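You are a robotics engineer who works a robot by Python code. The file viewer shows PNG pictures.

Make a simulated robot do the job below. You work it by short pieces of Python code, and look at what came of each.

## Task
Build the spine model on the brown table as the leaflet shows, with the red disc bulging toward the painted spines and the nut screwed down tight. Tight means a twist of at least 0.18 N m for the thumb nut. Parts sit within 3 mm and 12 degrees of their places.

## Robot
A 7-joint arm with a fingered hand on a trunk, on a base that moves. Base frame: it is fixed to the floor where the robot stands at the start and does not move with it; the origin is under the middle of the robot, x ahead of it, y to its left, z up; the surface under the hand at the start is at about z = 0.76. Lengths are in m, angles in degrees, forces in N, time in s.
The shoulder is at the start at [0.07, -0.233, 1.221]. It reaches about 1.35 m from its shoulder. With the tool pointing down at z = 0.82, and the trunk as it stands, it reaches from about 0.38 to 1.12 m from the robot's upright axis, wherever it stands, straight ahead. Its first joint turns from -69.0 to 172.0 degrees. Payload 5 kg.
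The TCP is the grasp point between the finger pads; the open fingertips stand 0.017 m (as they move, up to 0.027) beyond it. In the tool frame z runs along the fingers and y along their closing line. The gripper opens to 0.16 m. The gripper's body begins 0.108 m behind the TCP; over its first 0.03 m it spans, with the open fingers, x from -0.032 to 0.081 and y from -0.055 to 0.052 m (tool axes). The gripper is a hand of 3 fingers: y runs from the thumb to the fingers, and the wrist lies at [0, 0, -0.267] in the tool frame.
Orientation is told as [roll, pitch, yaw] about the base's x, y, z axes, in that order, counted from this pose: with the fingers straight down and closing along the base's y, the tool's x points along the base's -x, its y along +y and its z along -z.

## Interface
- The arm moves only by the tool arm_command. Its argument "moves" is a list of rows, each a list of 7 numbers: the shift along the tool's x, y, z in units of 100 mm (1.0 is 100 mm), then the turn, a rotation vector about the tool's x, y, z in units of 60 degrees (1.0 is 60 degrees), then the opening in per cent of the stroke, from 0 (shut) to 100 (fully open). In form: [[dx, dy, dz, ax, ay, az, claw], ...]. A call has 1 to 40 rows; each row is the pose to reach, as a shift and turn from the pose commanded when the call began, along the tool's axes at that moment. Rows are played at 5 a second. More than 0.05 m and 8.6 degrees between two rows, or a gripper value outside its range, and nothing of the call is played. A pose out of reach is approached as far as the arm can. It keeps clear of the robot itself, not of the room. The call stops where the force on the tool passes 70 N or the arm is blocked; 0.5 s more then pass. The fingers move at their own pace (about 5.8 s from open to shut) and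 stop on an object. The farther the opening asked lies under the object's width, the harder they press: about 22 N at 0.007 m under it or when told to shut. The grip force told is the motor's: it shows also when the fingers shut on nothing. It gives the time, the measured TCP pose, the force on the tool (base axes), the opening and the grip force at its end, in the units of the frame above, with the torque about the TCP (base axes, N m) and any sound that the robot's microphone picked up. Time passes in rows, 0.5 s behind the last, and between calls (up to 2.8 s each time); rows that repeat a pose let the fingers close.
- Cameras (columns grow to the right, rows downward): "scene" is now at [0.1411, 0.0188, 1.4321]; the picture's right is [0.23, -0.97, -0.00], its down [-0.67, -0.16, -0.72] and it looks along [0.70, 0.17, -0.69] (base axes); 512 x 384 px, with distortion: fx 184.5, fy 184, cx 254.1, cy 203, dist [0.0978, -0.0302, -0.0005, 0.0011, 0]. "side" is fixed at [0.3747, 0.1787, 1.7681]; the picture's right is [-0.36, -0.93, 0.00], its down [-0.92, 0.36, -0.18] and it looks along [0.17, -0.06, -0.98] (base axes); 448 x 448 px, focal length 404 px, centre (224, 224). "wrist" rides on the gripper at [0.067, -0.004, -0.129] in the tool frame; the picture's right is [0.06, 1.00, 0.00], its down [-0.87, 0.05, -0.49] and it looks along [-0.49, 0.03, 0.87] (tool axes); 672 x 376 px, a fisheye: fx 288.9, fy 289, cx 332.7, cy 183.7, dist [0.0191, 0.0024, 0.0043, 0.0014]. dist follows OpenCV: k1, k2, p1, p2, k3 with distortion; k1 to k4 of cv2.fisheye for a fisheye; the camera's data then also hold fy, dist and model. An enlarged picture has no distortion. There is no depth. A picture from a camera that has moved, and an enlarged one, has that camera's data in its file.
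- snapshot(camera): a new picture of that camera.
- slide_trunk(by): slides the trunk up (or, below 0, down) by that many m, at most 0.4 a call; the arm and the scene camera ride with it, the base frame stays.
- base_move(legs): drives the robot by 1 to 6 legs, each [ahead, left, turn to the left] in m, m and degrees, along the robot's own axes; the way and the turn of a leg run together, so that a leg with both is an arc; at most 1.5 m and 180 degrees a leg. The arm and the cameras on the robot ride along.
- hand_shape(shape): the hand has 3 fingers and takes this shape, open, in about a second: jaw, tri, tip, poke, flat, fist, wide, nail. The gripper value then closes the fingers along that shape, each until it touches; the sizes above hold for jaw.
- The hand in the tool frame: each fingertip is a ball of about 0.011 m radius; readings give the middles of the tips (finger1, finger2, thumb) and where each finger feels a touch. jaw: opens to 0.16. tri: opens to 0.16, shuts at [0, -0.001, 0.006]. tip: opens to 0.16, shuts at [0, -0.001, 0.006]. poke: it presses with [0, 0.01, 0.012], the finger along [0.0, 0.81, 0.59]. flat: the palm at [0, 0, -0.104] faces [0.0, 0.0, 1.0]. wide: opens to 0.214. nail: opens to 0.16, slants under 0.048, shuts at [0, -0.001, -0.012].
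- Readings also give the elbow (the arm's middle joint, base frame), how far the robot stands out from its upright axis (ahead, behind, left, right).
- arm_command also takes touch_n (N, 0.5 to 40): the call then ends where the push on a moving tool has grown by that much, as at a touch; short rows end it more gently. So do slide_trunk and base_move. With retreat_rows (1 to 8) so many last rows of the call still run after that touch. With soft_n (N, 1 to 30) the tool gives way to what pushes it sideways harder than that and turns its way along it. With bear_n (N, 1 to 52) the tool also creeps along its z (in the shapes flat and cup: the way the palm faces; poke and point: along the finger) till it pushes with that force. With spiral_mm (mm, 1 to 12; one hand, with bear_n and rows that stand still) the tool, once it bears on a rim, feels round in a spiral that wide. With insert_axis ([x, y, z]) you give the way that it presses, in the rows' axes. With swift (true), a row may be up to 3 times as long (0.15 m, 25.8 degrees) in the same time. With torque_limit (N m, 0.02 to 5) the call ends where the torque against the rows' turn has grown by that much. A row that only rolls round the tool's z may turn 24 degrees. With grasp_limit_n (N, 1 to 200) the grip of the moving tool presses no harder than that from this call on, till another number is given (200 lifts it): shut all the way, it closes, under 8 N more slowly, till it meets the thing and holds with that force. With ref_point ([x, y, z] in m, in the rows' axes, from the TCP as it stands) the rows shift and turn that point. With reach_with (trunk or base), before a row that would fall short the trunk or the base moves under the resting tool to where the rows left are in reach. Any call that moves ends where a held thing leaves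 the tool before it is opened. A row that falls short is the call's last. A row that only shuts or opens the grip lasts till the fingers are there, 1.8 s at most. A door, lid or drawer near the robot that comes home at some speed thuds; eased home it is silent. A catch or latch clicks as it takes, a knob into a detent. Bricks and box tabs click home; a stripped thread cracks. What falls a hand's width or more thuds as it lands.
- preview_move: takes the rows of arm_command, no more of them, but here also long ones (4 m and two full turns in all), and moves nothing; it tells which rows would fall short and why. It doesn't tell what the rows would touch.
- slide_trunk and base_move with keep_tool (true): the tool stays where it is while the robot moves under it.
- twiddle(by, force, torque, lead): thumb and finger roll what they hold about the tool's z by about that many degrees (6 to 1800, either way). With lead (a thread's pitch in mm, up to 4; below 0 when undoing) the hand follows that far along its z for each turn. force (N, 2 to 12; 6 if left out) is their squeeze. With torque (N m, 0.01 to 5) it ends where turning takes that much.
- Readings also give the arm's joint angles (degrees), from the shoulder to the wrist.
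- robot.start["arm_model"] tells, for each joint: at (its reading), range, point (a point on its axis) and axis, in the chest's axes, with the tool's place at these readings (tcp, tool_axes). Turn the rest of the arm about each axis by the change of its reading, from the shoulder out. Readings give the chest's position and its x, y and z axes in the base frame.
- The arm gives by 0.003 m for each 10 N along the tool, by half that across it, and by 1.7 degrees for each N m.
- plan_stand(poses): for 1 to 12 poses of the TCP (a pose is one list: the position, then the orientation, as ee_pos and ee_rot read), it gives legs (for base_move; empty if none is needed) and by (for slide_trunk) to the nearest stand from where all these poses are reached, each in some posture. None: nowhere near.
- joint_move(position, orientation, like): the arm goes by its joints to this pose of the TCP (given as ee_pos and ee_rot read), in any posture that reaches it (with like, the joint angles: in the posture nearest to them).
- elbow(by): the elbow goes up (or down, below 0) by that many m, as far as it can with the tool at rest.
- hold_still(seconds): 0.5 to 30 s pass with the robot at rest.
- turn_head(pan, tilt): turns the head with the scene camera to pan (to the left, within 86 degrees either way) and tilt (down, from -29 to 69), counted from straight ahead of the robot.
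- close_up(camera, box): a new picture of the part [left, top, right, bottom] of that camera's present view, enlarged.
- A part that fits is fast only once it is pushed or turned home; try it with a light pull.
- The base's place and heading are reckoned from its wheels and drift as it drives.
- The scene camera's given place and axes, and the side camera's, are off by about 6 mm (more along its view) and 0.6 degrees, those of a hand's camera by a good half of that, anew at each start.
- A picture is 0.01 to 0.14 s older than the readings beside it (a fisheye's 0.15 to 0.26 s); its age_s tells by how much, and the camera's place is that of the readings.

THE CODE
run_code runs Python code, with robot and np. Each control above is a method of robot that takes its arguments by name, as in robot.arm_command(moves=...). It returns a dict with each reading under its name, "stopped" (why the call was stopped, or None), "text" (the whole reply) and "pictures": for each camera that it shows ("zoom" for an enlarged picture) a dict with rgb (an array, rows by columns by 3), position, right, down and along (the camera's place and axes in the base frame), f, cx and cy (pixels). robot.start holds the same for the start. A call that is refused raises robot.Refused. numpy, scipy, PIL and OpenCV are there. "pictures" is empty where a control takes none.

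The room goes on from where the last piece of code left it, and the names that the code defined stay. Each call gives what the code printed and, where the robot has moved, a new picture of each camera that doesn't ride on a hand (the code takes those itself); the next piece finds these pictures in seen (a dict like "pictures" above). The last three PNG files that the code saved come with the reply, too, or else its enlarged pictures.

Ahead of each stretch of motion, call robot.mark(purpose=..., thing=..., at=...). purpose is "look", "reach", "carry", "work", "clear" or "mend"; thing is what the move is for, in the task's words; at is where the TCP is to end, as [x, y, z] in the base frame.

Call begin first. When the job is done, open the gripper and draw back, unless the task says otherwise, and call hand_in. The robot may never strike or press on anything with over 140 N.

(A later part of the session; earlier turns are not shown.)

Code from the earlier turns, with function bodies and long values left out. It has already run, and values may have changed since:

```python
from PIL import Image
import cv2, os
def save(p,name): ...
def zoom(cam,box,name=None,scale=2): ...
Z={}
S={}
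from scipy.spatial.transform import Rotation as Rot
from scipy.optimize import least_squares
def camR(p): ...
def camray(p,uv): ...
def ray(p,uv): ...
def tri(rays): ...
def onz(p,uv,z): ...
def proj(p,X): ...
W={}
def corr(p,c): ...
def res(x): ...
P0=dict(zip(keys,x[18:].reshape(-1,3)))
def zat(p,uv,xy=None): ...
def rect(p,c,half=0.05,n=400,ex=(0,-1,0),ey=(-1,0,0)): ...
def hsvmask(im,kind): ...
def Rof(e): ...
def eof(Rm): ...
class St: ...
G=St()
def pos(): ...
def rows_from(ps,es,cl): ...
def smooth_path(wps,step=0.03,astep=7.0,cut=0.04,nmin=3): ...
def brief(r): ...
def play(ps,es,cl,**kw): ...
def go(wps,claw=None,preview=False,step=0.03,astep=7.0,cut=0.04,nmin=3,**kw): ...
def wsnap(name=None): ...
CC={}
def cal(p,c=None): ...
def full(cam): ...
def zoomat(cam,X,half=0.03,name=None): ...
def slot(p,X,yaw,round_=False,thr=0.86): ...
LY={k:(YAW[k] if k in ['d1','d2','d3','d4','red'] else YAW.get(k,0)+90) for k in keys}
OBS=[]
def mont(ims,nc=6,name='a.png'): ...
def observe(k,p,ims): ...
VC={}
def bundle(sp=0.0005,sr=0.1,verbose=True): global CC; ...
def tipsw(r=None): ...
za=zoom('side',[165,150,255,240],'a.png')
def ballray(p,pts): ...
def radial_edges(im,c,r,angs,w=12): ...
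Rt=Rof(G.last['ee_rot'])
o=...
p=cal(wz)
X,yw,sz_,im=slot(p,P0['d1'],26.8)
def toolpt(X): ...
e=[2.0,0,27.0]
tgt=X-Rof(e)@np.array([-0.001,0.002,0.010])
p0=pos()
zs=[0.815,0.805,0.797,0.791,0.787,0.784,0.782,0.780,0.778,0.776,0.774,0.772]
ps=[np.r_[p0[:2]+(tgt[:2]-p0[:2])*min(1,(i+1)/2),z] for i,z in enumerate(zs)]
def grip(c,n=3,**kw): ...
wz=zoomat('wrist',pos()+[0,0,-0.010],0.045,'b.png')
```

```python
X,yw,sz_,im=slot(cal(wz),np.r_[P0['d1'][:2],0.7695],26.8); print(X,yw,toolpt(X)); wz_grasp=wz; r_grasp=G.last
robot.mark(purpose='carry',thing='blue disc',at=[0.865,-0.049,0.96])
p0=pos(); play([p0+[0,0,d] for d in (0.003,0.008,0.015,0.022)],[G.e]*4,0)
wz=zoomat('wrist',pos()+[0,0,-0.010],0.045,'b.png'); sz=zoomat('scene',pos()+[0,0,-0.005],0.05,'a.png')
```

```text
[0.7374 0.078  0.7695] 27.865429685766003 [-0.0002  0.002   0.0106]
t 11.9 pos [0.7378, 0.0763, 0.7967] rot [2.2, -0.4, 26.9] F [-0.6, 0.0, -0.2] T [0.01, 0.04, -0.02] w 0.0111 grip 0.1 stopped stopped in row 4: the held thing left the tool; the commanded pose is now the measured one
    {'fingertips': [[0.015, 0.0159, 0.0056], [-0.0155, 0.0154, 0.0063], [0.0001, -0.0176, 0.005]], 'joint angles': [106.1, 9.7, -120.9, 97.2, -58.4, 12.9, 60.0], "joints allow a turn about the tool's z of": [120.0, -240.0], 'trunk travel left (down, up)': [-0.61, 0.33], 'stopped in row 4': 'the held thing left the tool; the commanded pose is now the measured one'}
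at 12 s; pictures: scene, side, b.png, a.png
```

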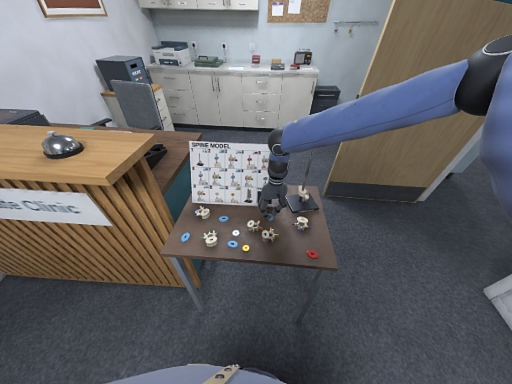

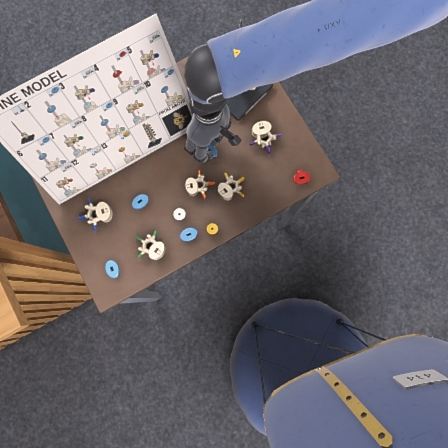

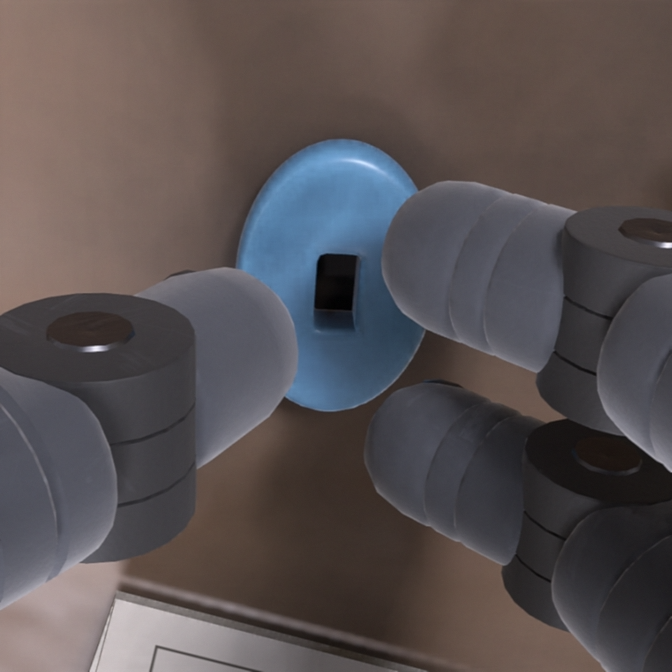

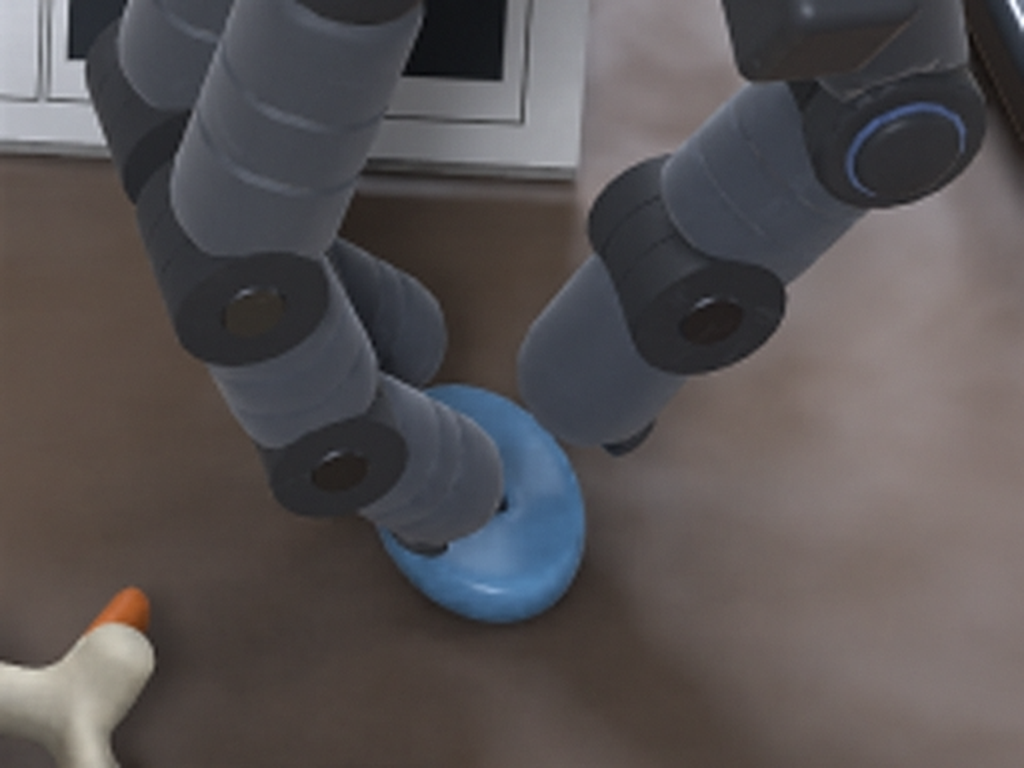

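```python
G.e=np.array(G.last['ee_rot'],float); G.Rc=Rof(G.e)
robot.mark(purpose='mend',thing='blue disc',at=[0.7375,0.077,0.77])
go([(pos()+[0,0,0.033],[0,0,27])],30)
G.last=robot.hand_shape(shape='nail'); brief(G.last)
```

```text
t 13.3 pos [0.7395, 0.0752, 0.8303] rot [0.1, 0.2, 26.8] F [0.3, -0.3, 0.5] T [0.0, -0.01, 0.02] w 0.0474 grip 0.1 stopped None
    {'fingertips': [[0.0153, 0.0349, 0.0061], [-0.0146, 0.0339, 0.006], [0.0003, -0.0359, 0.0045]], 'joint angles': [108.5, 9.1, -119.8, 97.6, -61.3, 14.6, 60.6], "joints allow a turn about the tool's z of": [120.0, -240.0], 'trunk travel left (down, up)': [-0.61, 0.33]}
t 14.2 pos [0.7396, 0.0755, 0.8299] rot [0.1, 0.3, 26.8] F [0.3, 0.0, 0.6] T [0.0, 0.01, -0.01] w 0.1594 grip 0.0 stopped None
    {'fingertips': [[0.0152, 0.0887, 0.0068], [-0.0151, 0.0891, 0.0071], [0.0003, -0.0908, 0.0063]], 'joint angles': [108.5, 9.0, -119.8, 97.6, -61.3, 14.7, 60.6], 'trunk travel left (down, up)': [-0.61, 0.33]}
at 14 s; pictures: scene, side
```

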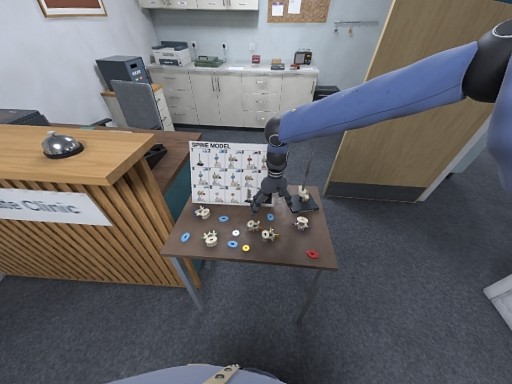

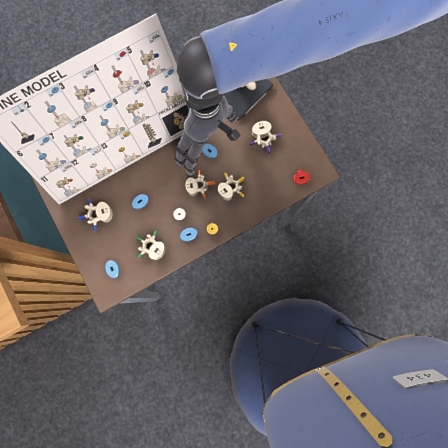

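```python
p0=pos(); tg=np.array([0.738,0.0765,0.80]); f=np.clip((np.arange(1,21)-8)/12,0,1); f=f*f*(3-2*f)
play([p0+(tg-p0)*a for a in f],[G.e]*20,26)
wz=zoomat('wrist',pos()+[0,0,0.0],0.055,'b.png'); sz=zoomat('scene',pos()+[0,0,0.005],0.06,'a.png')
```

```text
t 20.7 pos [0.7367, 0.077, 0.8] rot [0.1, 0.3, 26.8] F [0.6, 0.1, -0.6] T [-0.02, 0.03, -0.01] w 0.041 grip 0.1 stopped None
    {'fingertips': [[0.0155, 0.032, -0.0113], [-0.0158, 0.0304, -0.0109], [0.0, -0.0335, -0.0136]], 'joint angles': [106.6, 8.3, -121.1, 97.0, -59.8, 12.9, 60.7], "joints allow a turn about the tool's z of": [120.0, -240.0], 'trunk travel left (down, up)': [-0.61, 0.33]}
at 21 s; pictures: scene, side, b.png, a.png
```

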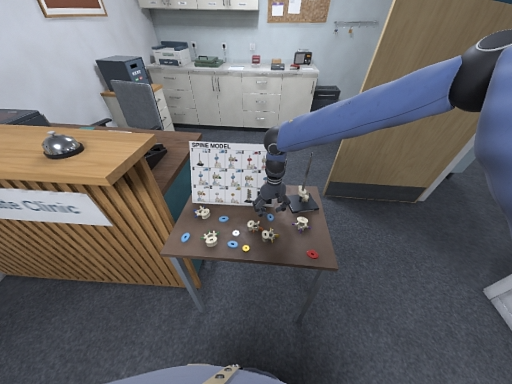

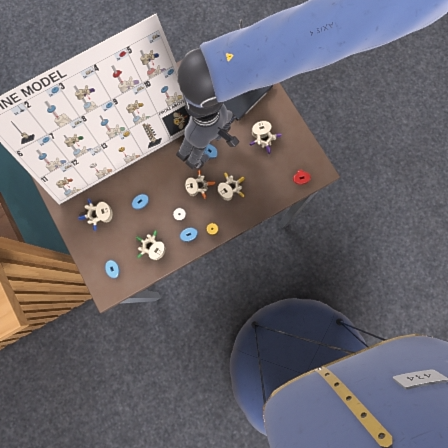

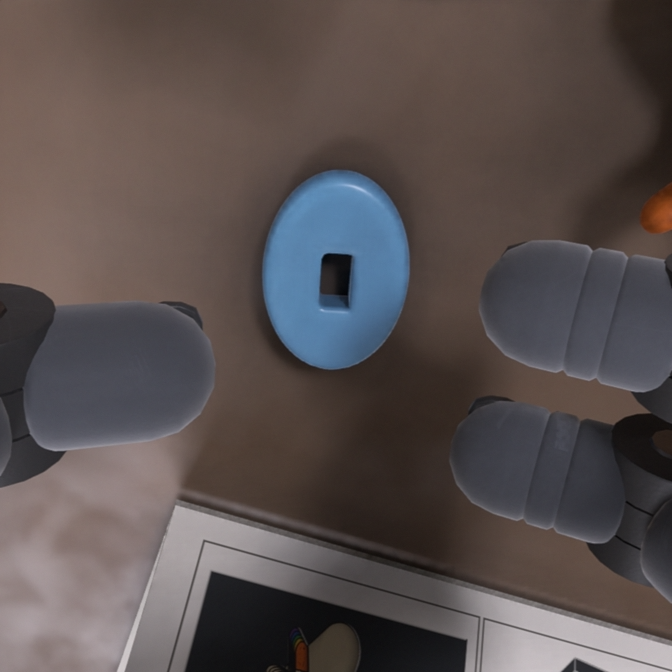

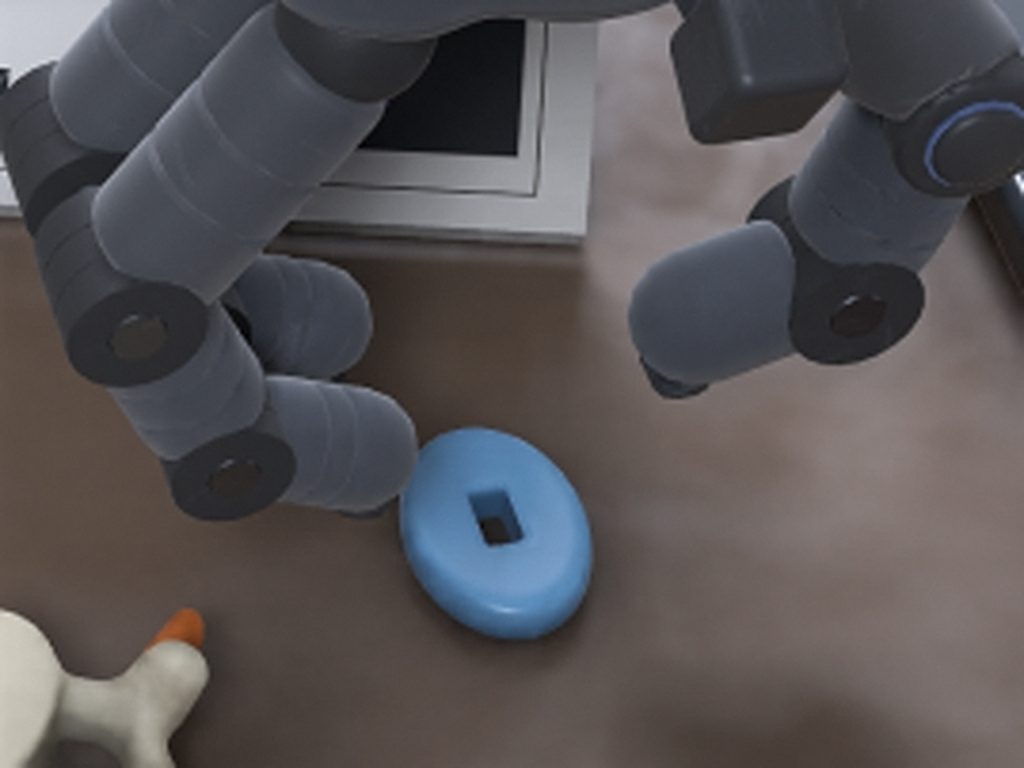

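```python
p=cal(wz); X,yw,sz_,im=slot(p,np.r_[P0['d1'][:2],0.7695],26.8); print(X,yw,toolpt(X))
T,err=tri([ray(p,(655,212)),ray(cal(sz),(188/2,620/2))]); print(T,err,toolpt(T))
for uv in [(365,255),(335,205),(490,318)]: print(toolpt(onz(cal(za),np.array(uv)/2,0.79)))
```

```text
[0.7368 0.0779 0.7695] 28.87808622587208 [-0.0007  0.0007  0.0305]
[0.6901 0.1224 0.7812] [1.7, 1.7] [0.021  0.0615 0.019 ]
[0.0349 0.0685 0.0103]
[0.0202 0.0639 0.0102]
[0.0696 0.0594 0.0105]
at 21 s; pictures: none, as the robot has not moved
```

```python
def planar(a,b,long_yaw,psi,rf=9.0,rt=10.0):
    """centre of the ellipse in the tool's x,y (m) for three tips touching at once, and the opening then"""
    t=np.linspace(0,2*np.pi,3600); n=np.c_[np.cos(t)/a,np.sin(t)/b]; n/=np.linalg.norm(n,axis=1)[:,None]; E=np.c_[a*np.cos(t),b*np.sin(t)]
    M=(Rof([0,0,psi]).T@Rot.from_euler('z',long_yaw,degrees=True).as_matrix())[:2,:2]
    F=(E+rf*n)@M.T; T=(E+rt*n)@M.T; N=n@M.T
    def yat(Cv,x,sg):
        m=N[:,1]*sg>0; o=np.argsort(Cv[m,0]); return np.interp(x,Cv[m,0][o],Cv[m,1][o])
    ss=np.linspace(-8,8,321); s=ss[np.argmin(np.abs(yat(F,ss+15,1)-yat(F,ss-15,1)))]
    yf=yat(F,s+15,1); yt=yat(T,s,-1)
    return np.array([-s,-0.8-(yf+yt)/2])/1000,(yf-yt-22.5)/1000
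off,wd=planar(22.5,15.8,28.9,13); print(off,wd)
e=[1.0,0,13.0]
tgt=X-Rof(e)@np.r_[off*[0.7,1],0]; print(tgt)
p0=pos(); zs=[0.797,0.792,0.785,0.778,0.772,0.768,0.766,0.764,0.762,0.760,0.758,0.756]
fr=[min(1,(i+1)/3) for i in range(len(zs))]
ps=[np.r_[p0[:2]+(tgt[:2]-p0[:2])*f,z] for f,z in zip(fr,zs)]; es=[G.e+(np.array(e)-G.e)*f for f in fr]
play(ps,es,23.5,touch_n=2.5); G.e=np.array(e); G.Rc=Rof(e)
wz=zoomat('wrist',pos()+[0,0,0.005],0.055,'b.png'); sz=zoomat('scene',pos()+[0,0,0.005],0.07,'a.png')
```

```text
[0.0035 0.0009] 0.02536863529757089
[0.7395 0.0775 0.7695]
t 23.8 pos [0.7397, 0.0775, 0.7597] rot [0.8, 0.0, 13.2] F [-0.3, 0.3, 0.6] T [-0.02, 0.0, 0.02] w 0.038 grip 0.0 stopped stopped in row 12: the force on the tool changed by as much as was asked; the commanded pose now lies on the row's line, as far along as the tool got
    {'fingertips': [[0.0158, 0.0312, -0.0103], [-0.0145, 0.0304, -0.0121], [0.0008, -0.0304, -0.0132]], 'touch': [None, [-0.0175, 0.0245, -0.0012], [-0.0002, -0.0314, -0.0002]], 'joint angles': [102.5, 8.8, -120.5, 95.4, -59.8, 9.8, 72.7], "joints allow a turn about the tool's z of": [100.0, -260.0], 'trunk travel left (down, up)': [-0.61, 0.33], 'stopped in row 12': "the force on the tool changed by as much as was asked; the commanded pose now lies on the row's line, as far along as the tool got"}
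at 24 s; pictures: scene, side, b.png, a.png
```

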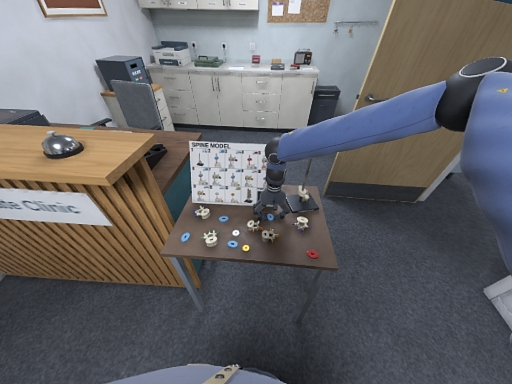

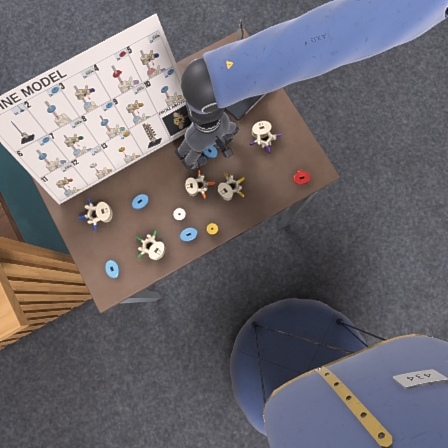

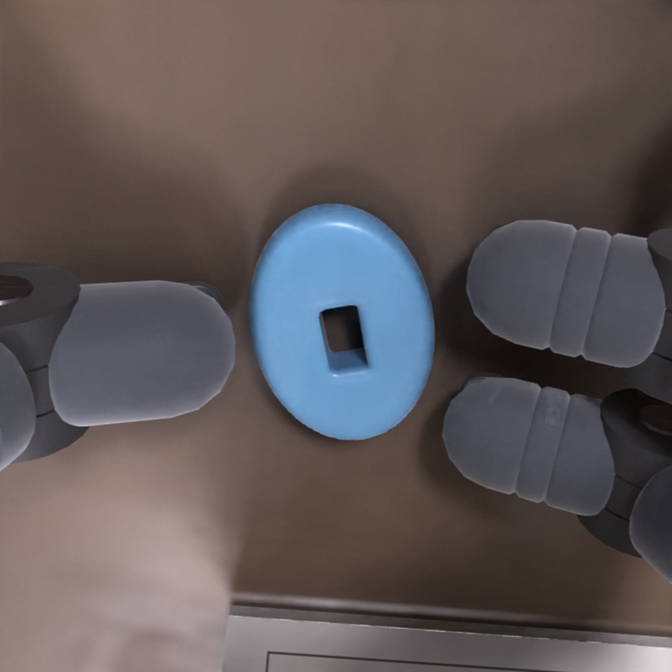

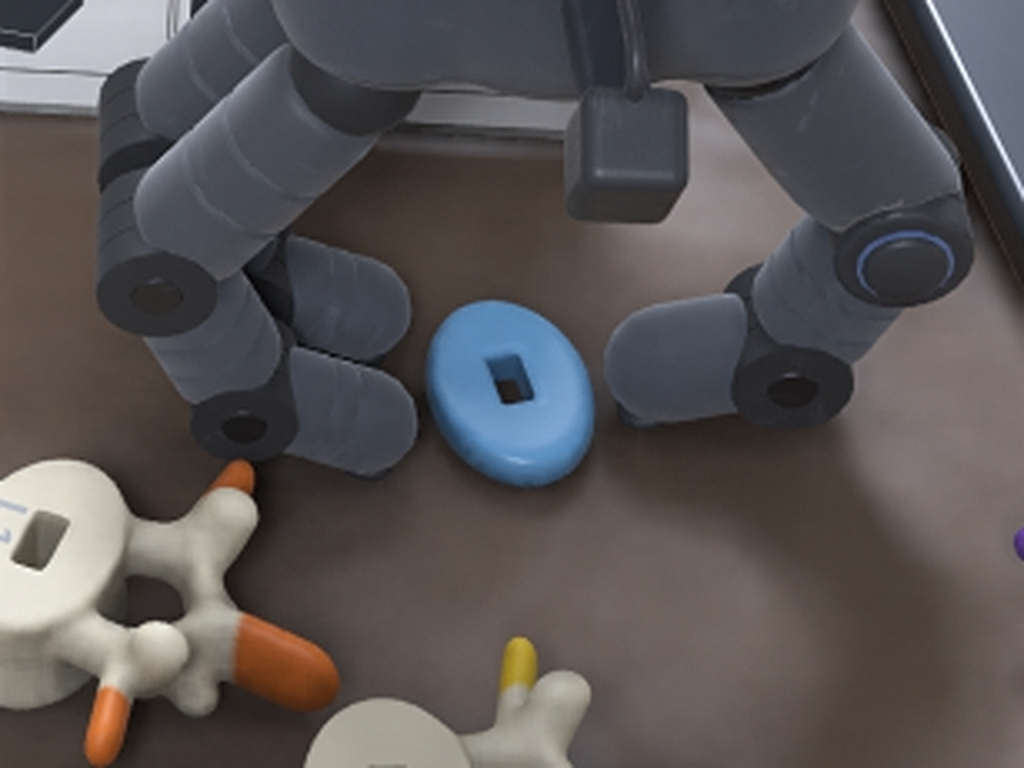

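```python
grip(0,3,grasp_limit_n=5,bear_n=3)
wz=zoomat('wrist',pos()+[0,0,0.005],0.04,'b.png'); sz=zoomat('scene',pos()+[0,0,0.005],0.05,'a.png')
```

```text
t 25.1 pos [0.7407, 0.0774, 0.7584] rot [0.7, 0.1, 13.2] F [-0.2, 0.2, 2.0] T [-0.05, 0.0, 0.01] w 0.0249 grip 5.1 stopped None
    {'mean force': [-0.15, -0.04, 2.26], 'fingertips': [[0.0151, 0.0208, -0.0121], [-0.0151, 0.0225, -0.0126], [0.0007, -0.0262, -0.0142]], 'touch': [[0.0122, 0.0138, -0.0099], [-0.0122, 0.0141, -0.0091], [0.0006, -0.0181, -0.0105]], 'joint angles': [102.4, 8.8, -120.6, 95.3, -59.8, 9.8, 72.6], "joints allow a turn about the tool's z of": [100.0, -260.0], 'trunk travel left (down, up)': [-0.61, 0.33]}
at 25 s; pictures: scene, side, b.png, a.png
```

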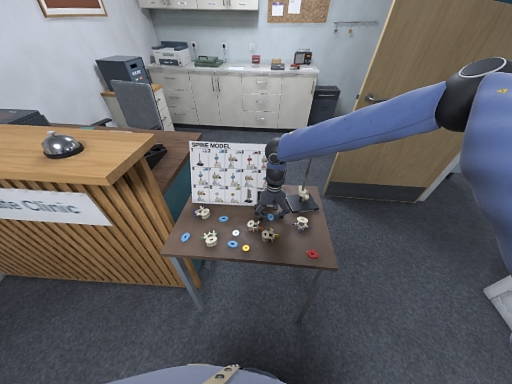

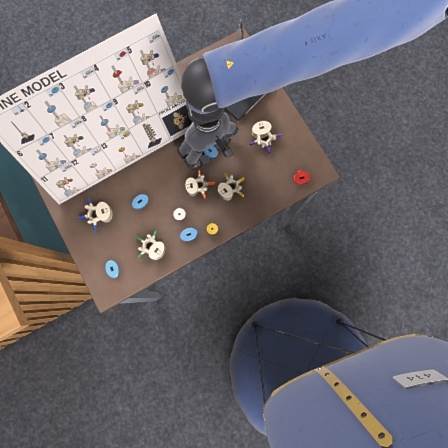

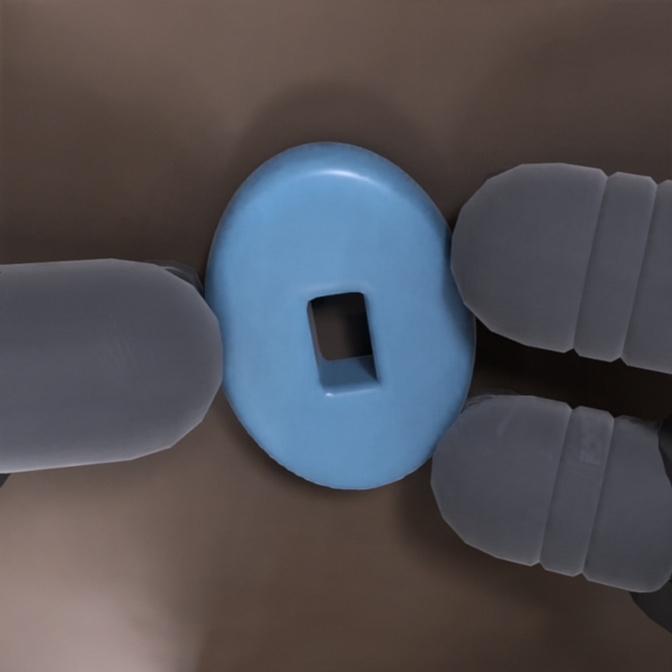

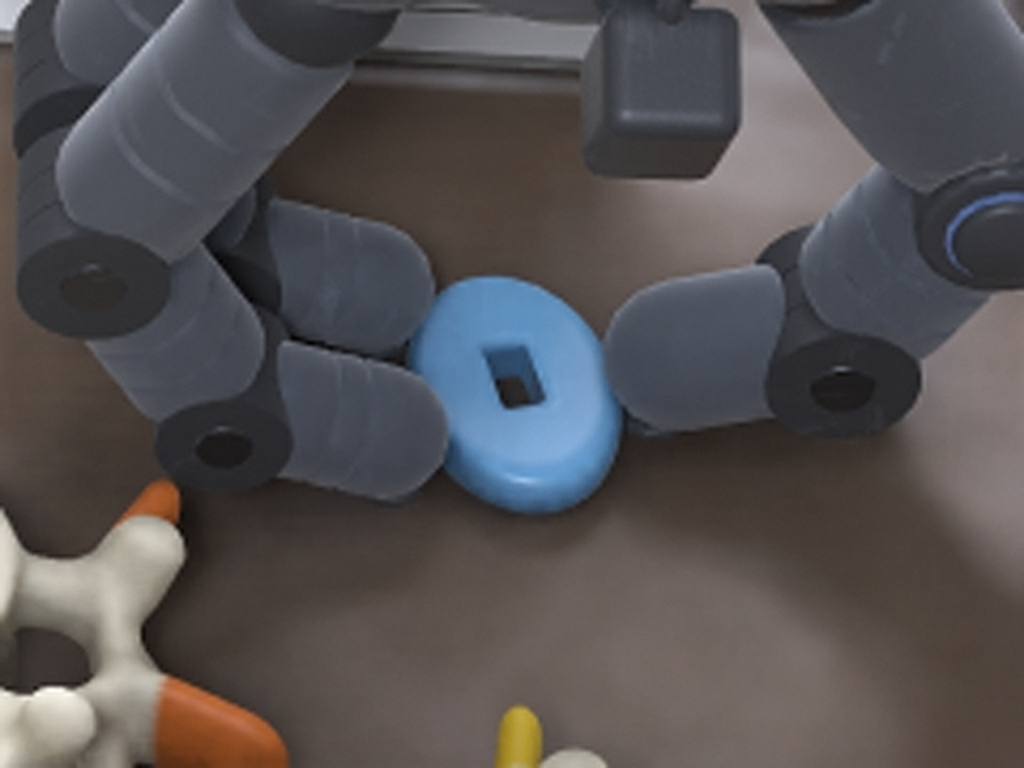

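```python
X,yw,sz_,im=slot(cal(wz),np.r_[P0['d1'][:2],0.7695],26.8); print(X,yw,toolpt(X)); wz_grasp=wz; r_grasp=G.last
robot.mark(purpose='carry',thing='blue disc',at=[0.865,-0.049,0.96])
p0=pos(); play([p0+[0,0,d] for d in (0.004,0.012,0.020,0.028)],[G.e]*4,0)
wz=zoomat('wrist',pos()+[0,0,0.005],0.04,'b.png'); sz=zoomat('scene',pos()+[0,0,0.005],0.05,'a.png')
```

```text
[0.7379 0.0776 0.7695] 26.4272830677158 [ 0.0027  0.001  -0.0111]
t 26.4 pos [0.7403, 0.0769, 0.7841] rot [0.8, 0.0, 13.2] F [0.9, -0.3, 0.0] T [0.0, 0.0, -0.01] w 0.0246 grip 5.0 stopped None
    {'fingertips': [[0.0151, 0.0208, -0.0121], [-0.0151, 0.0225, -0.0126], [0.0007, -0.0262, -0.0142]], 'touch': [[0.0121, 0.0124, -0.0114], [-0.012, 0.014, -0.0115], [0.0019, -0.0156, -0.0095]], 'joint angles': [104.0, 9.4, -119.2, 96.3, -61.2, 11.0, 72.9], "joints allow a turn about the tool's z of": [100.0, -260.0], 'trunk travel left (down, up)': [-0.61, 0.33]}
at 26 s; pictures: scene, side, b.png, a.png
```

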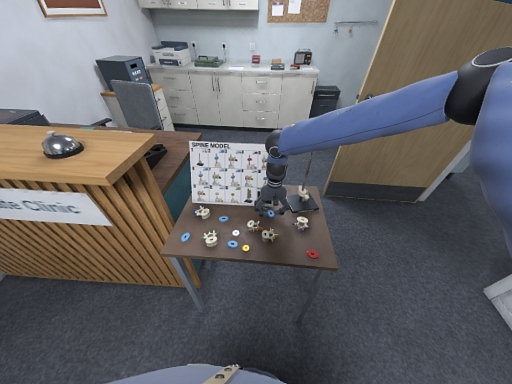

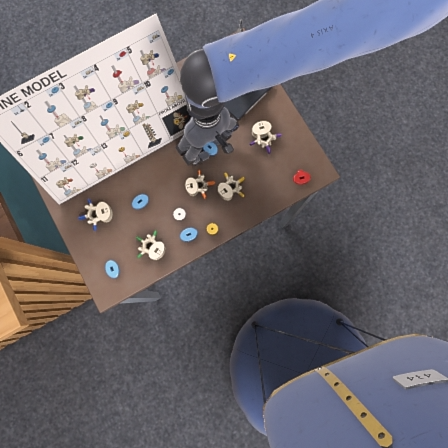

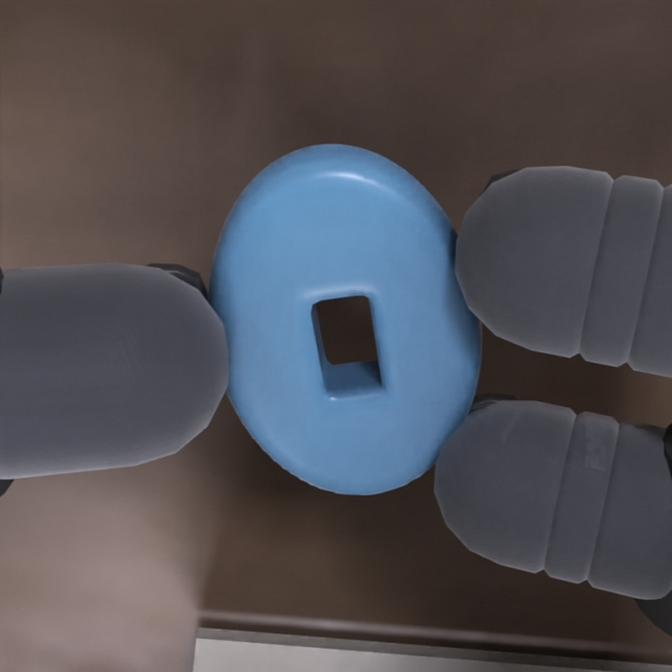

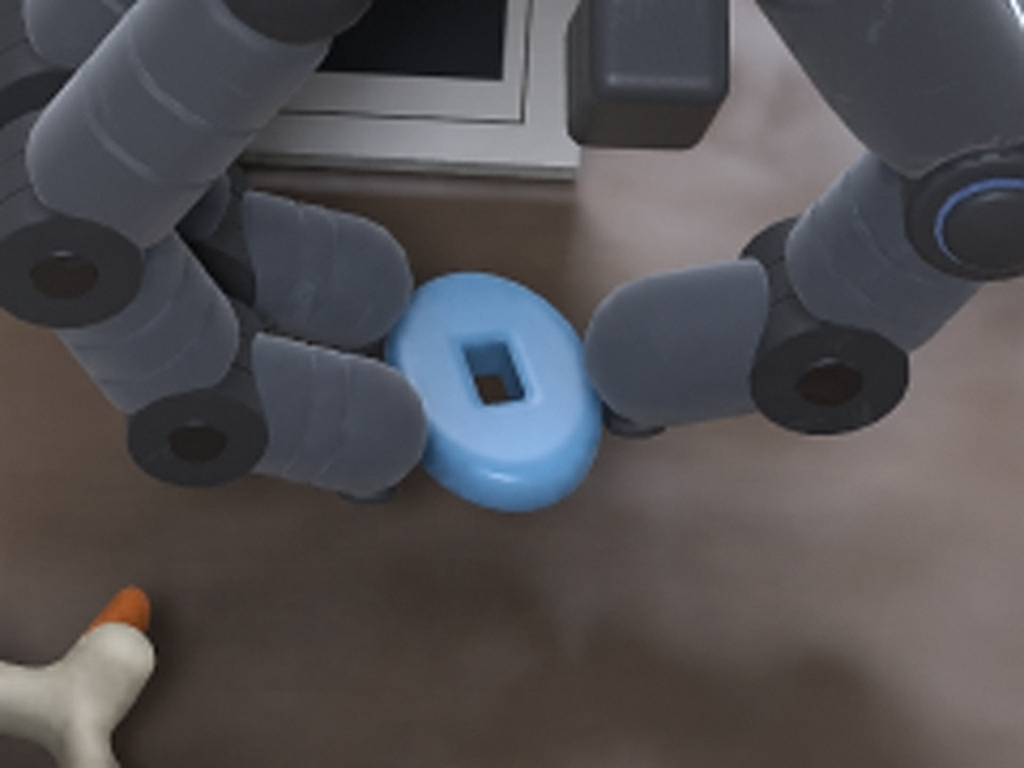

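```python
import inspect
ZPRI={'d2':0.7691}
def bundle(sp=0.0006,sr=0.1,verbose=True):
    ks=sorted({o[0] for o in OBS}); views=sorted({(o[1]['cam'],o[1]['t']) for o in OBS if o[1]['cam']!='z'})
    cams=['z','s','w']
    O=np.array([o[1]['position'] for o in OBS]); RR=np.array([camR(o[1]) for o in OBS]); Dc=np.array([camray(o[1],o[2]) for o in OBS])
    ci=np.array([cams.index(o[1]['cam']) for o in OBS]); ki=np.array([ks.index(o[0]) for o in OBS])
    vi=np.array([views.index((o[1]['cam'],o[1]['t'])) if o[1]['cam']!='z' else len(views) for o in OBS])
    sig=np.where(ci==1,0.0002,0.00015)[:,None]; vs=np.array([1 if v[0]=='w' else 0.3 for v in views])[:,None]
    def un(x): return x[:18].reshape(3,6),x[18:18+6*len(views)].reshape(-1,6),x[18+6*len(views):].reshape(-1,3)
    def res(x):
        c,v,P=un(x); t=c[ci]+np.vstack([v,np.zeros(6)])[vi]
        o=O+np.einsum('nij,nj->ni',RR,t[:,:3]); d=np.einsum('nij,nj->ni',RR,Rot.from_rotvec(t[:,3:]).apply(Dc))
        r=[(np.cross(P[ki]-o,d)/sig).ravel()]
        s=np.array([1,1,0.55])[:,None]*np.r_[0.004,0.004,0.007,[np.radians(0.4)]*3]
        r+=[(c/s).ravel(),(v/vs/np.r_[[sp]*3,[np.radians(sr)]*3]).ravel()]
        for grp in (['d1','d2','d3','d4','red'],['purple','blue','green','yellow','orange']):
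            zs=P[[ks.index(k) for k in grp],2]; r.append((zs-zs.mean())/0.0002)
        r.append([(P[ks.index(k),2]-z)/0.0005 for k,z in ZPRI.items()])
        return np.concatenate(r)
    x0=np.r_[np.concatenate([CC[c] for c in cams]),np.zeros(6*len(views)),np.concatenate([P0[k] for k in ks])]
    s=least_squares(res,x0,x_scale=0.001,loss='soft_l1',f_scale=2.5); c,v,P=un(s.x)
    cov=np.linalg.inv(s.jac.T@s.jac); sc,_,sP=un(np.sqrt(np.diag(cov)))
    for i,n in enumerate(cams):
        CC[n]=c[i]; print(n,np.round(c[i][:3]*1000,1),np.round(np.degrees(c[i][3:]),2),'+-',np.round(sc[i][:3]*1000,1),np.round(np.degrees(sc[i][3:]),2))
    for n,a in zip(views,v):
        VC[n]=a
        if verbose: print(n,np.round(a[:3]*1000,2),np.round(np.degrees(a[3:]),2))
    for k,X,e in zip(ks,P,sP):
        P0[k]=X
        if verbose: print(k,X,np.round(e*1000,1))
    print('cost',s.cost,len(OBS))
bundle(verbose=False)
zs_=cal(Z['stand']); ss_=cal(S['sac']); Q={}
for n,a,b in [('c1',(438,291),(503,251)),('c2',(399,259),(484,217)),('c3',(455,275),(530,249)),('rod base',(428,468),(441,516)),('near',(427,767),(292,716)),('left',(78,451),(124,369)),('right',(815,383),(870,630))]:
    Q[n],e_=tri([ray(zs_,np.array(a)/2),ray(ss_,np.array(b)/2)]); print(n,Q[n],e_)
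ROD=((Q['c2']+Q['c3'])/2)[:2]; st=cal(S['tip'])
for n,uv in [('top',(546,193)),('shoulder',(504,373)),('full',(488,450))]: print(n,zat(st,np.array(uv)/2))
TIP=zat(st,(273,96.5))
zt=zoomat('side',TIP-[0,0,0.015],0.035,'a.png'); st2=zoomat('scene',TIP-[0,0,0.015],0.035,'b.png'); print(proj(cal(zt),TIP)*2,proj(cal(st2),TIP)*2)
sb=zoomat('scene',np.r_[ROD,0.81],0.09,'c.png'); print(proj(cal(sb),[Q['near'],Q['left'],Q['right']])*2)
```

```text
z [ 1.9 -0.3 -5.1] [-0.07 -0.09 -0.17] +- [2.4 2.6 2.8] [0.14 0.12 0.16]
s [-0.5  2.4 -1.3] [-0.06  0.27 -0.46] +- [2.1 1.5 2.7] [0.09 0.13 0.12]
w [-0.8 -0.4  3.5] [-0.09 -0.3   0.03] +- [1.5 1.3 1.4] [0.11 0.1  0.14]
cost 7.994344532488248 52
c1 [ 0.8595 -0.0491  0.8574] [0.24, 0.24]
c2 [ 0.8698 -0.0442  0.8575] [0.08, 0.08]
c3 [ 0.8621 -0.0545  0.8569] [0.07, 0.07]
rod base [ 0.8593 -0.0496  0.7794] [0.17, 0.17]
near [ 0.7899 -0.0223  0.7775] [0.02, 0.02]
left [0.8944 0.0261 0.7773] [0.21, 0.21]
right [ 0.8474 -0.1442  0.7776] [0.05, 0.05]
top [ 0.866  -0.0492  1.0553]
shoulder [ 0.866  -0.0494  1.0281]
full [ 0.866  -0.0498  1.0161]
[[459.6615 308.9167]] [[528.0922 287.8098]]
[[353.029  676.93  ]
 [203.5639 366.2926]
 [871.1661 599.5741]]
at 26 s; pictures: a.png, b.png, c.png
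```

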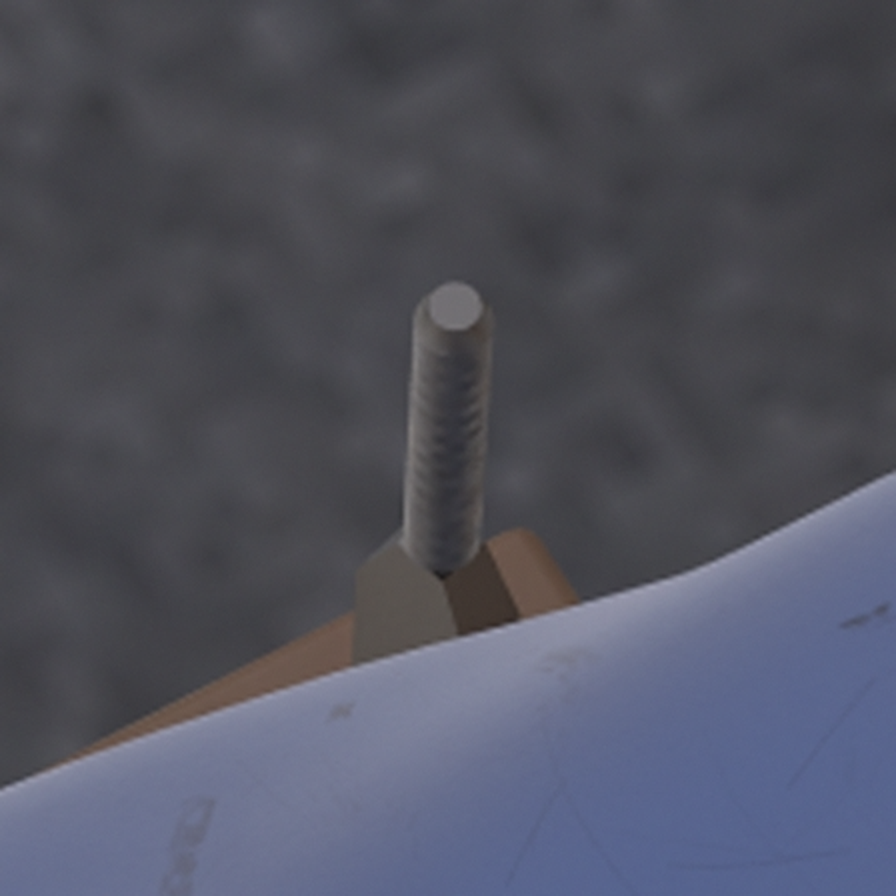

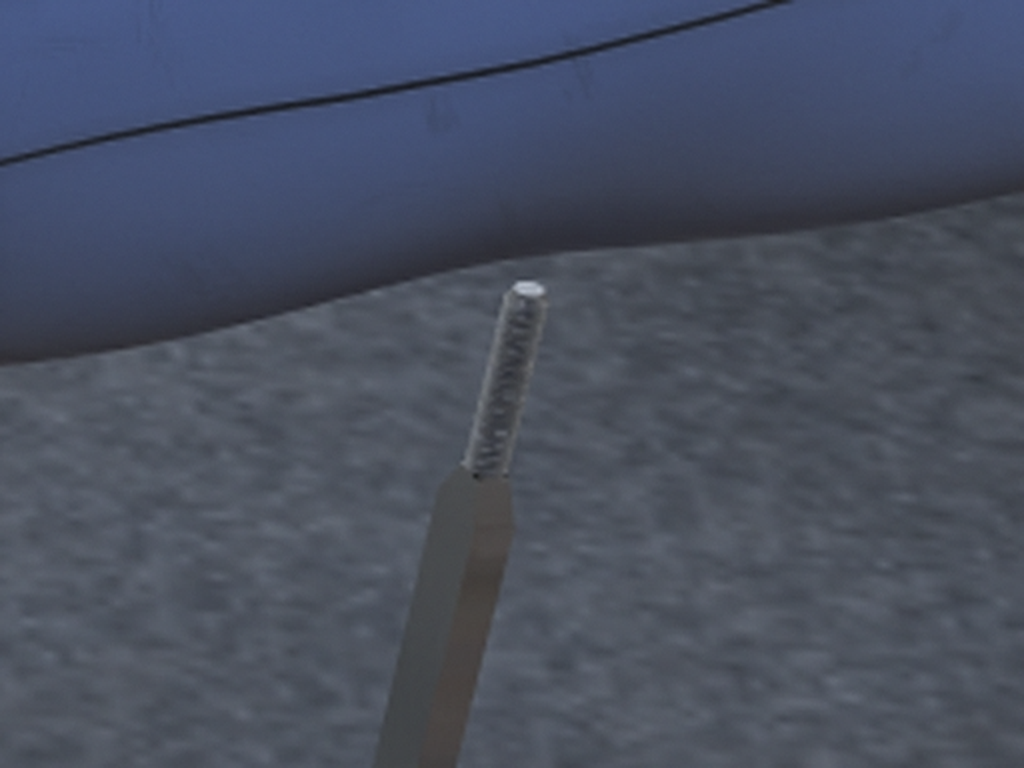

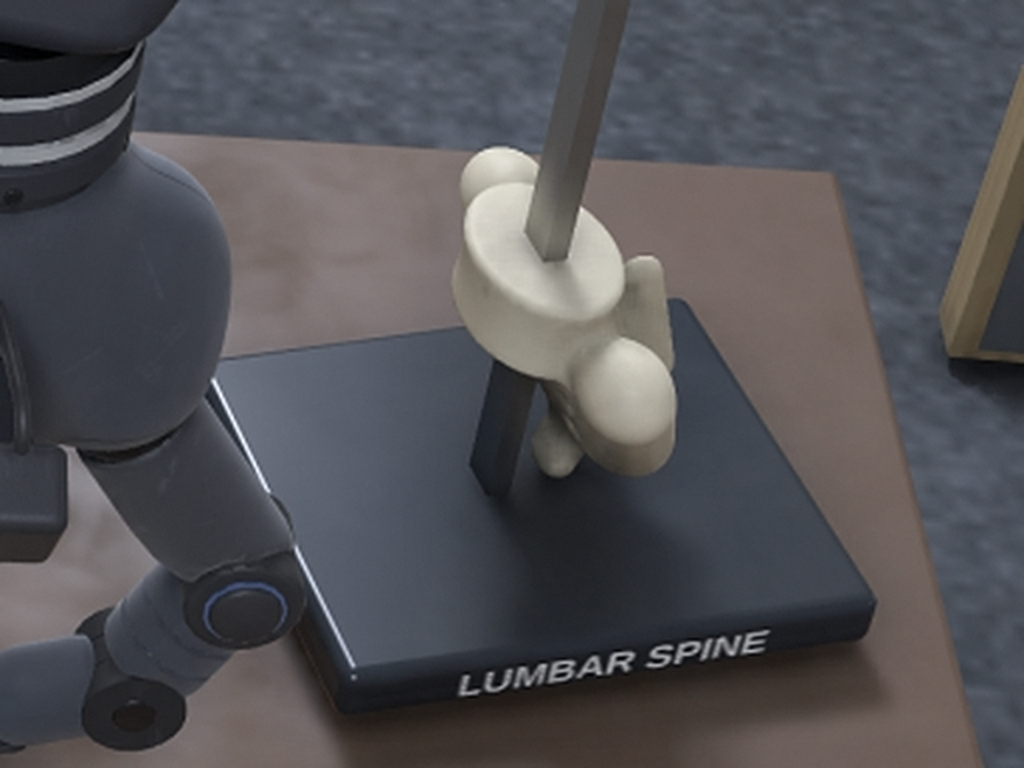

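```python
def meta(p): return {a:b for a,b in p.items() if a!='rgb'}
P0['tip']=TIP
OBS+=[('tip',meta(zt),(455/2,306/2)),('tip',meta(st2),(528/2,289/2)),('tip',meta(S['tip']),(273,96.5))]
for n,a,b in [('c1',(438,291),(503,251)),('c2',(399,259),(484,217)),('c3',(455,275),(530,249))]:
    P0[n]=Q[n]; OBS+=[(n,meta(Z['stand']),np.array(a)/2),(n,meta(S['sac']),np.array(b)/2)]
bundle(verbose=False); print(P0['tip'],(P0['c2']+P0['c3'])/2)
from scipy.spatial import ConvexHull
def chroma(im,kind):
    f=im.astype(np.float32)+3; s=f.sum(2)
    if kind=='disc': return (f[...,2]-f[...,0])/s-0.105
    if kind=='red': return (f[...,0]-f[...,1])/s-0.2
def disc_edges(p,X,kind):
    c=cv2.GaussianBlur(chroma(p['rgb'],kind),(0,0),0.8); m=(c>0).astype(np.uint8)
    m=cv2.morphologyEx(m,cv2.MORPH_OPEN,np.ones((3,3),np.uint8))
    cs,h=cv2.findContours(m,cv2.RETR_CCOMP,cv2.CHAIN_APPROX_NONE); uv=proj(p,X)[0]
    cand=[i for i in range(len(cs)) if h[0][i][3]<0 and cv2.pointPolygonTest(cv2.convexHull(cs[i]),tuple(map(float,uv)),False)>0]
    i=max(cand,key=lambda i:cv2.contourArea(cs[i])); holes=[j for j in range(len(cs)) if h[0][j][3]==i and np.linalg.norm(cs[j][:,0].mean(0)-uv)<60]
    out=cs[i][:,0].astype(float)+0.5; hol=cs[max(holes,key=lambda j:cv2.contourArea(cs[j]))][:,0].astype(float)+0.5 if holes else np.zeros((0,2))
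    g=cv2.GaussianBlur(p['rgb'].astype(np.float32)[...,2 if kind=='disc' else 0],(0,0),0.8)
    def refine(P):
        if len(P)<20: return np.zeros((0,2))
        T=np.roll(P,-4,0)-np.roll(P,4,0); N=np.c_[T[:,1],-T[:,0]]/np.maximum(np.linalg.norm(T,axis=1),1e-6)[:,None]; t=np.arange(-4,4.01,0.25)
        q=(P[:,None]+N[:,None]*t[None,:,None]-0.5).astype(np.float32); v=cv2.remap(g,q[...,0],q[...,1],cv2.INTER_LINEAR); d=np.abs(v[:,6:]-v[:,:-6])
        return (P+N*t[np.argmax(d,1)+3][:,None])[d.max(1)>8]
    return refine(out)[::3],refine(hol)[::2]
def sdhull(poly,P):
    eq=ConvexHull(poly).equations; return (P@eq[:,:2].T+eq[:,2]).max(1)
DM=dict(a=22.6,b=15.9,t=9.0,r=3.0,L=13.2,W=7.2,c=0.3)
def disc_pts(m):
    t=np.linspace(0,2*np.pi,72,endpoint=False); n=np.c_[np.cos(t)/m['a'],np.sin(t)/m['b']]; n/=np.linalg.norm(n,axis=1)[:,None]; E=np.c_[m['a']*np.cos(t),m['b']*np.sin(t)]; P=[]
    for ph in np.radians([0,15,30,45,60,75,90]):
        xy=E-n*m['r']*(1-np.cos(ph)); dz=m['r']*(1-np.sin(ph))
        P+=[np.c_[xy,np.full(len(t),-dz)],np.c_[xy,np.full(len(t),-m['t']+dz)]]
    q=np.array([[1,1],[1,-1],[-1,-1],[-1,1]])*[m['L']/2,m['W']/2]
    return np.vstack(P)/1000,np.c_[q,np.full(4,-m['c'])]/1000,np.c_[q,np.full(4,-m['t']+m['c'])]/1000
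def Rp(x): return Rot.from_rotvec([x[3],x[4],0],degrees=True).as_matrix()@Rot.from_euler('z',x[5],degrees=True).as_matrix()
def disc_res(x,m,data):
    B,T1,T2=[A@Rp(x).T+x[:3] for A in disc_pts(m)]; r=[]
    for p,(o,h) in data:
        s=np.dot(x[:3]-p['position'],camR(p)[:,2])/p['f']*1000/(0.08 if p['cam']=='w' else 0.2)
        sh=x[6:8] if (p['cam']=='s' and len(x)>6) else 0
        r.append(sdhull(proj(p,B)+sh,o)*s)
        if len(h) and p['cam']=='w': r.append(np.maximum(sdhull(proj(p,T1),h),sdhull(proj(p,T2),h))*s)
    return np.concatenate(r)
def draw(p,curves,pts=(),sc=1,sh=0):
    im=cv2.resize(p['rgb'],None,fx=sc,fy=sc,interpolation=cv2.INTER_CUBIC)
    for c in curves:
        u=proj(p,c)+sh; u=u[ConvexHull(u).vertices]; cv2.polylines(im,[np.round((u*sc-0.5)*16).astype(np.int32)],True,(0,255,0),1,cv2.LINE_AA,4)
    for P in pts:
        for q in P: cv2.circle(im,(int(q[0]*sc),int(q[1]*sc)),1,(255,0,255),-1)
    return im
def side_by_side(ims,name):
    h=max(i.shape[0] for i in ims); Image.fromarray(np.hstack([np.pad(i,((0,h-i.shape[0]),(0,0),(0,0))) for i in ims])).save(name)
# model from the discs lying on the table
sets=[]
for k in ['d1','d2','d4']:
    sets.append((np.r_[P0[k],0,0,LY[k]],[(cal(D[k]),disc_edges(cal(D[k]),P0[k],'disc')) for D in (Z,S,W)]))
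names=list(DM)
def mres(v):
    m=dict(zip(names,v[:7])); r=[]
    for i,(x0,data) in enumerate(sets):
        x=x0.copy(); x[:2]+=v[7+3*i:9+3*i]/1000; x[5]+=v[9+3*i]; r.append(disc_res(x,m,data))
    return np.concatenate(r)
s=least_squares(mres,np.r_[list(DM.values()),np.zeros(9)],loss='cauchy',diff_step=None); DM=dict(zip(names,s.x[:7])); print(DM,s.x[7:],np.median(np.abs(s.fun)))
def fit_disc(pics,x0,kind='disc',name='a.png'):
    data=[(cal(p),disc_edges(cal(p),x0[:3],kind)) for p in pics]
    f=lambda v:np.r_[disc_res(np.r_[v[:3]/1000,v[3:]],DM,data),v[6:8]*0.05]
    v=np.r_[x0[:3]*1000,x0[3:6],0,0]
    for fs in (8,1): v=least_squares(f,v,loss='cauchy',f_scale=fs).x
    x=np.r_[v[:3]/1000,v[3:]]; cur=[A@Rp(x).T+x[:3] for A in disc_pts(DM)]
    side_by_side([draw(p,cur,e,1 if p['cam']=='w' else 1.75,x[6:8] if p['cam']=='s' else 0) for p,e in data],name)
    print('part',x,'med res',np.median(np.abs(f(v))).round(2)); return x
xd=fit_disc([wz,sz],np.r_[pos()+Rof(G.e)@[0.0027,0.001,-0.0111],0,0,26.4]); print(toolpt(xd[:3]))
xg=fit_disc([wz_grasp],np.r_[0.7379,0.0776,0.7695,0,0,26.4],name='b.png')
```

```text
z [ 2.3 -0.6 -5.1] [-0.09 -0.11 -0.17] +- [2.  2.5 2.8] [0.13 0.09 0.15]
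s [-0.7  2.4 -1.3] [-0.06  0.28 -0.46] +- [2.1 1.5 2.7] [0.09 0.13 0.12]
w [-0.8 -0.4  3.6] [-0.09 -0.3   0.03] +- [1.5 1.3 1.3] [0.11 0.1  0.14]
cost 10.286350763247071 61
[ 0.8666 -0.0491  1.0549] [ 0.866  -0.0492  0.8571]
{'a': np.float64(22.999978947318514), 'b': np.float64(16.243845485128162), 't': np.float64(8.497341711071838), 'r': np.float64(2.9362174548856306), 'L': np.float64(12.889344363528485), 'W': np.float64(6.81132809634767), 'c': np.float64(0.5465516642454757)} [ 0.661  -0.4085 -0.4507  0.655  -0.119   0.3006 -0.0233 -0.2375 -0.2631] 0.7744349056346065
part [ 0.7371  0.0773  0.7968  0.0621  0.1596 25.6756 -1.2418  3.055 ] med res 0.5
[ 0.003   0.0013 -0.0126]
part [ 0.7375  0.0775  0.7701 -2.5593 -1.076  26.1938  0.      0.    ] med res 0.6
at 26 s; pictures: a.png, b.png
```

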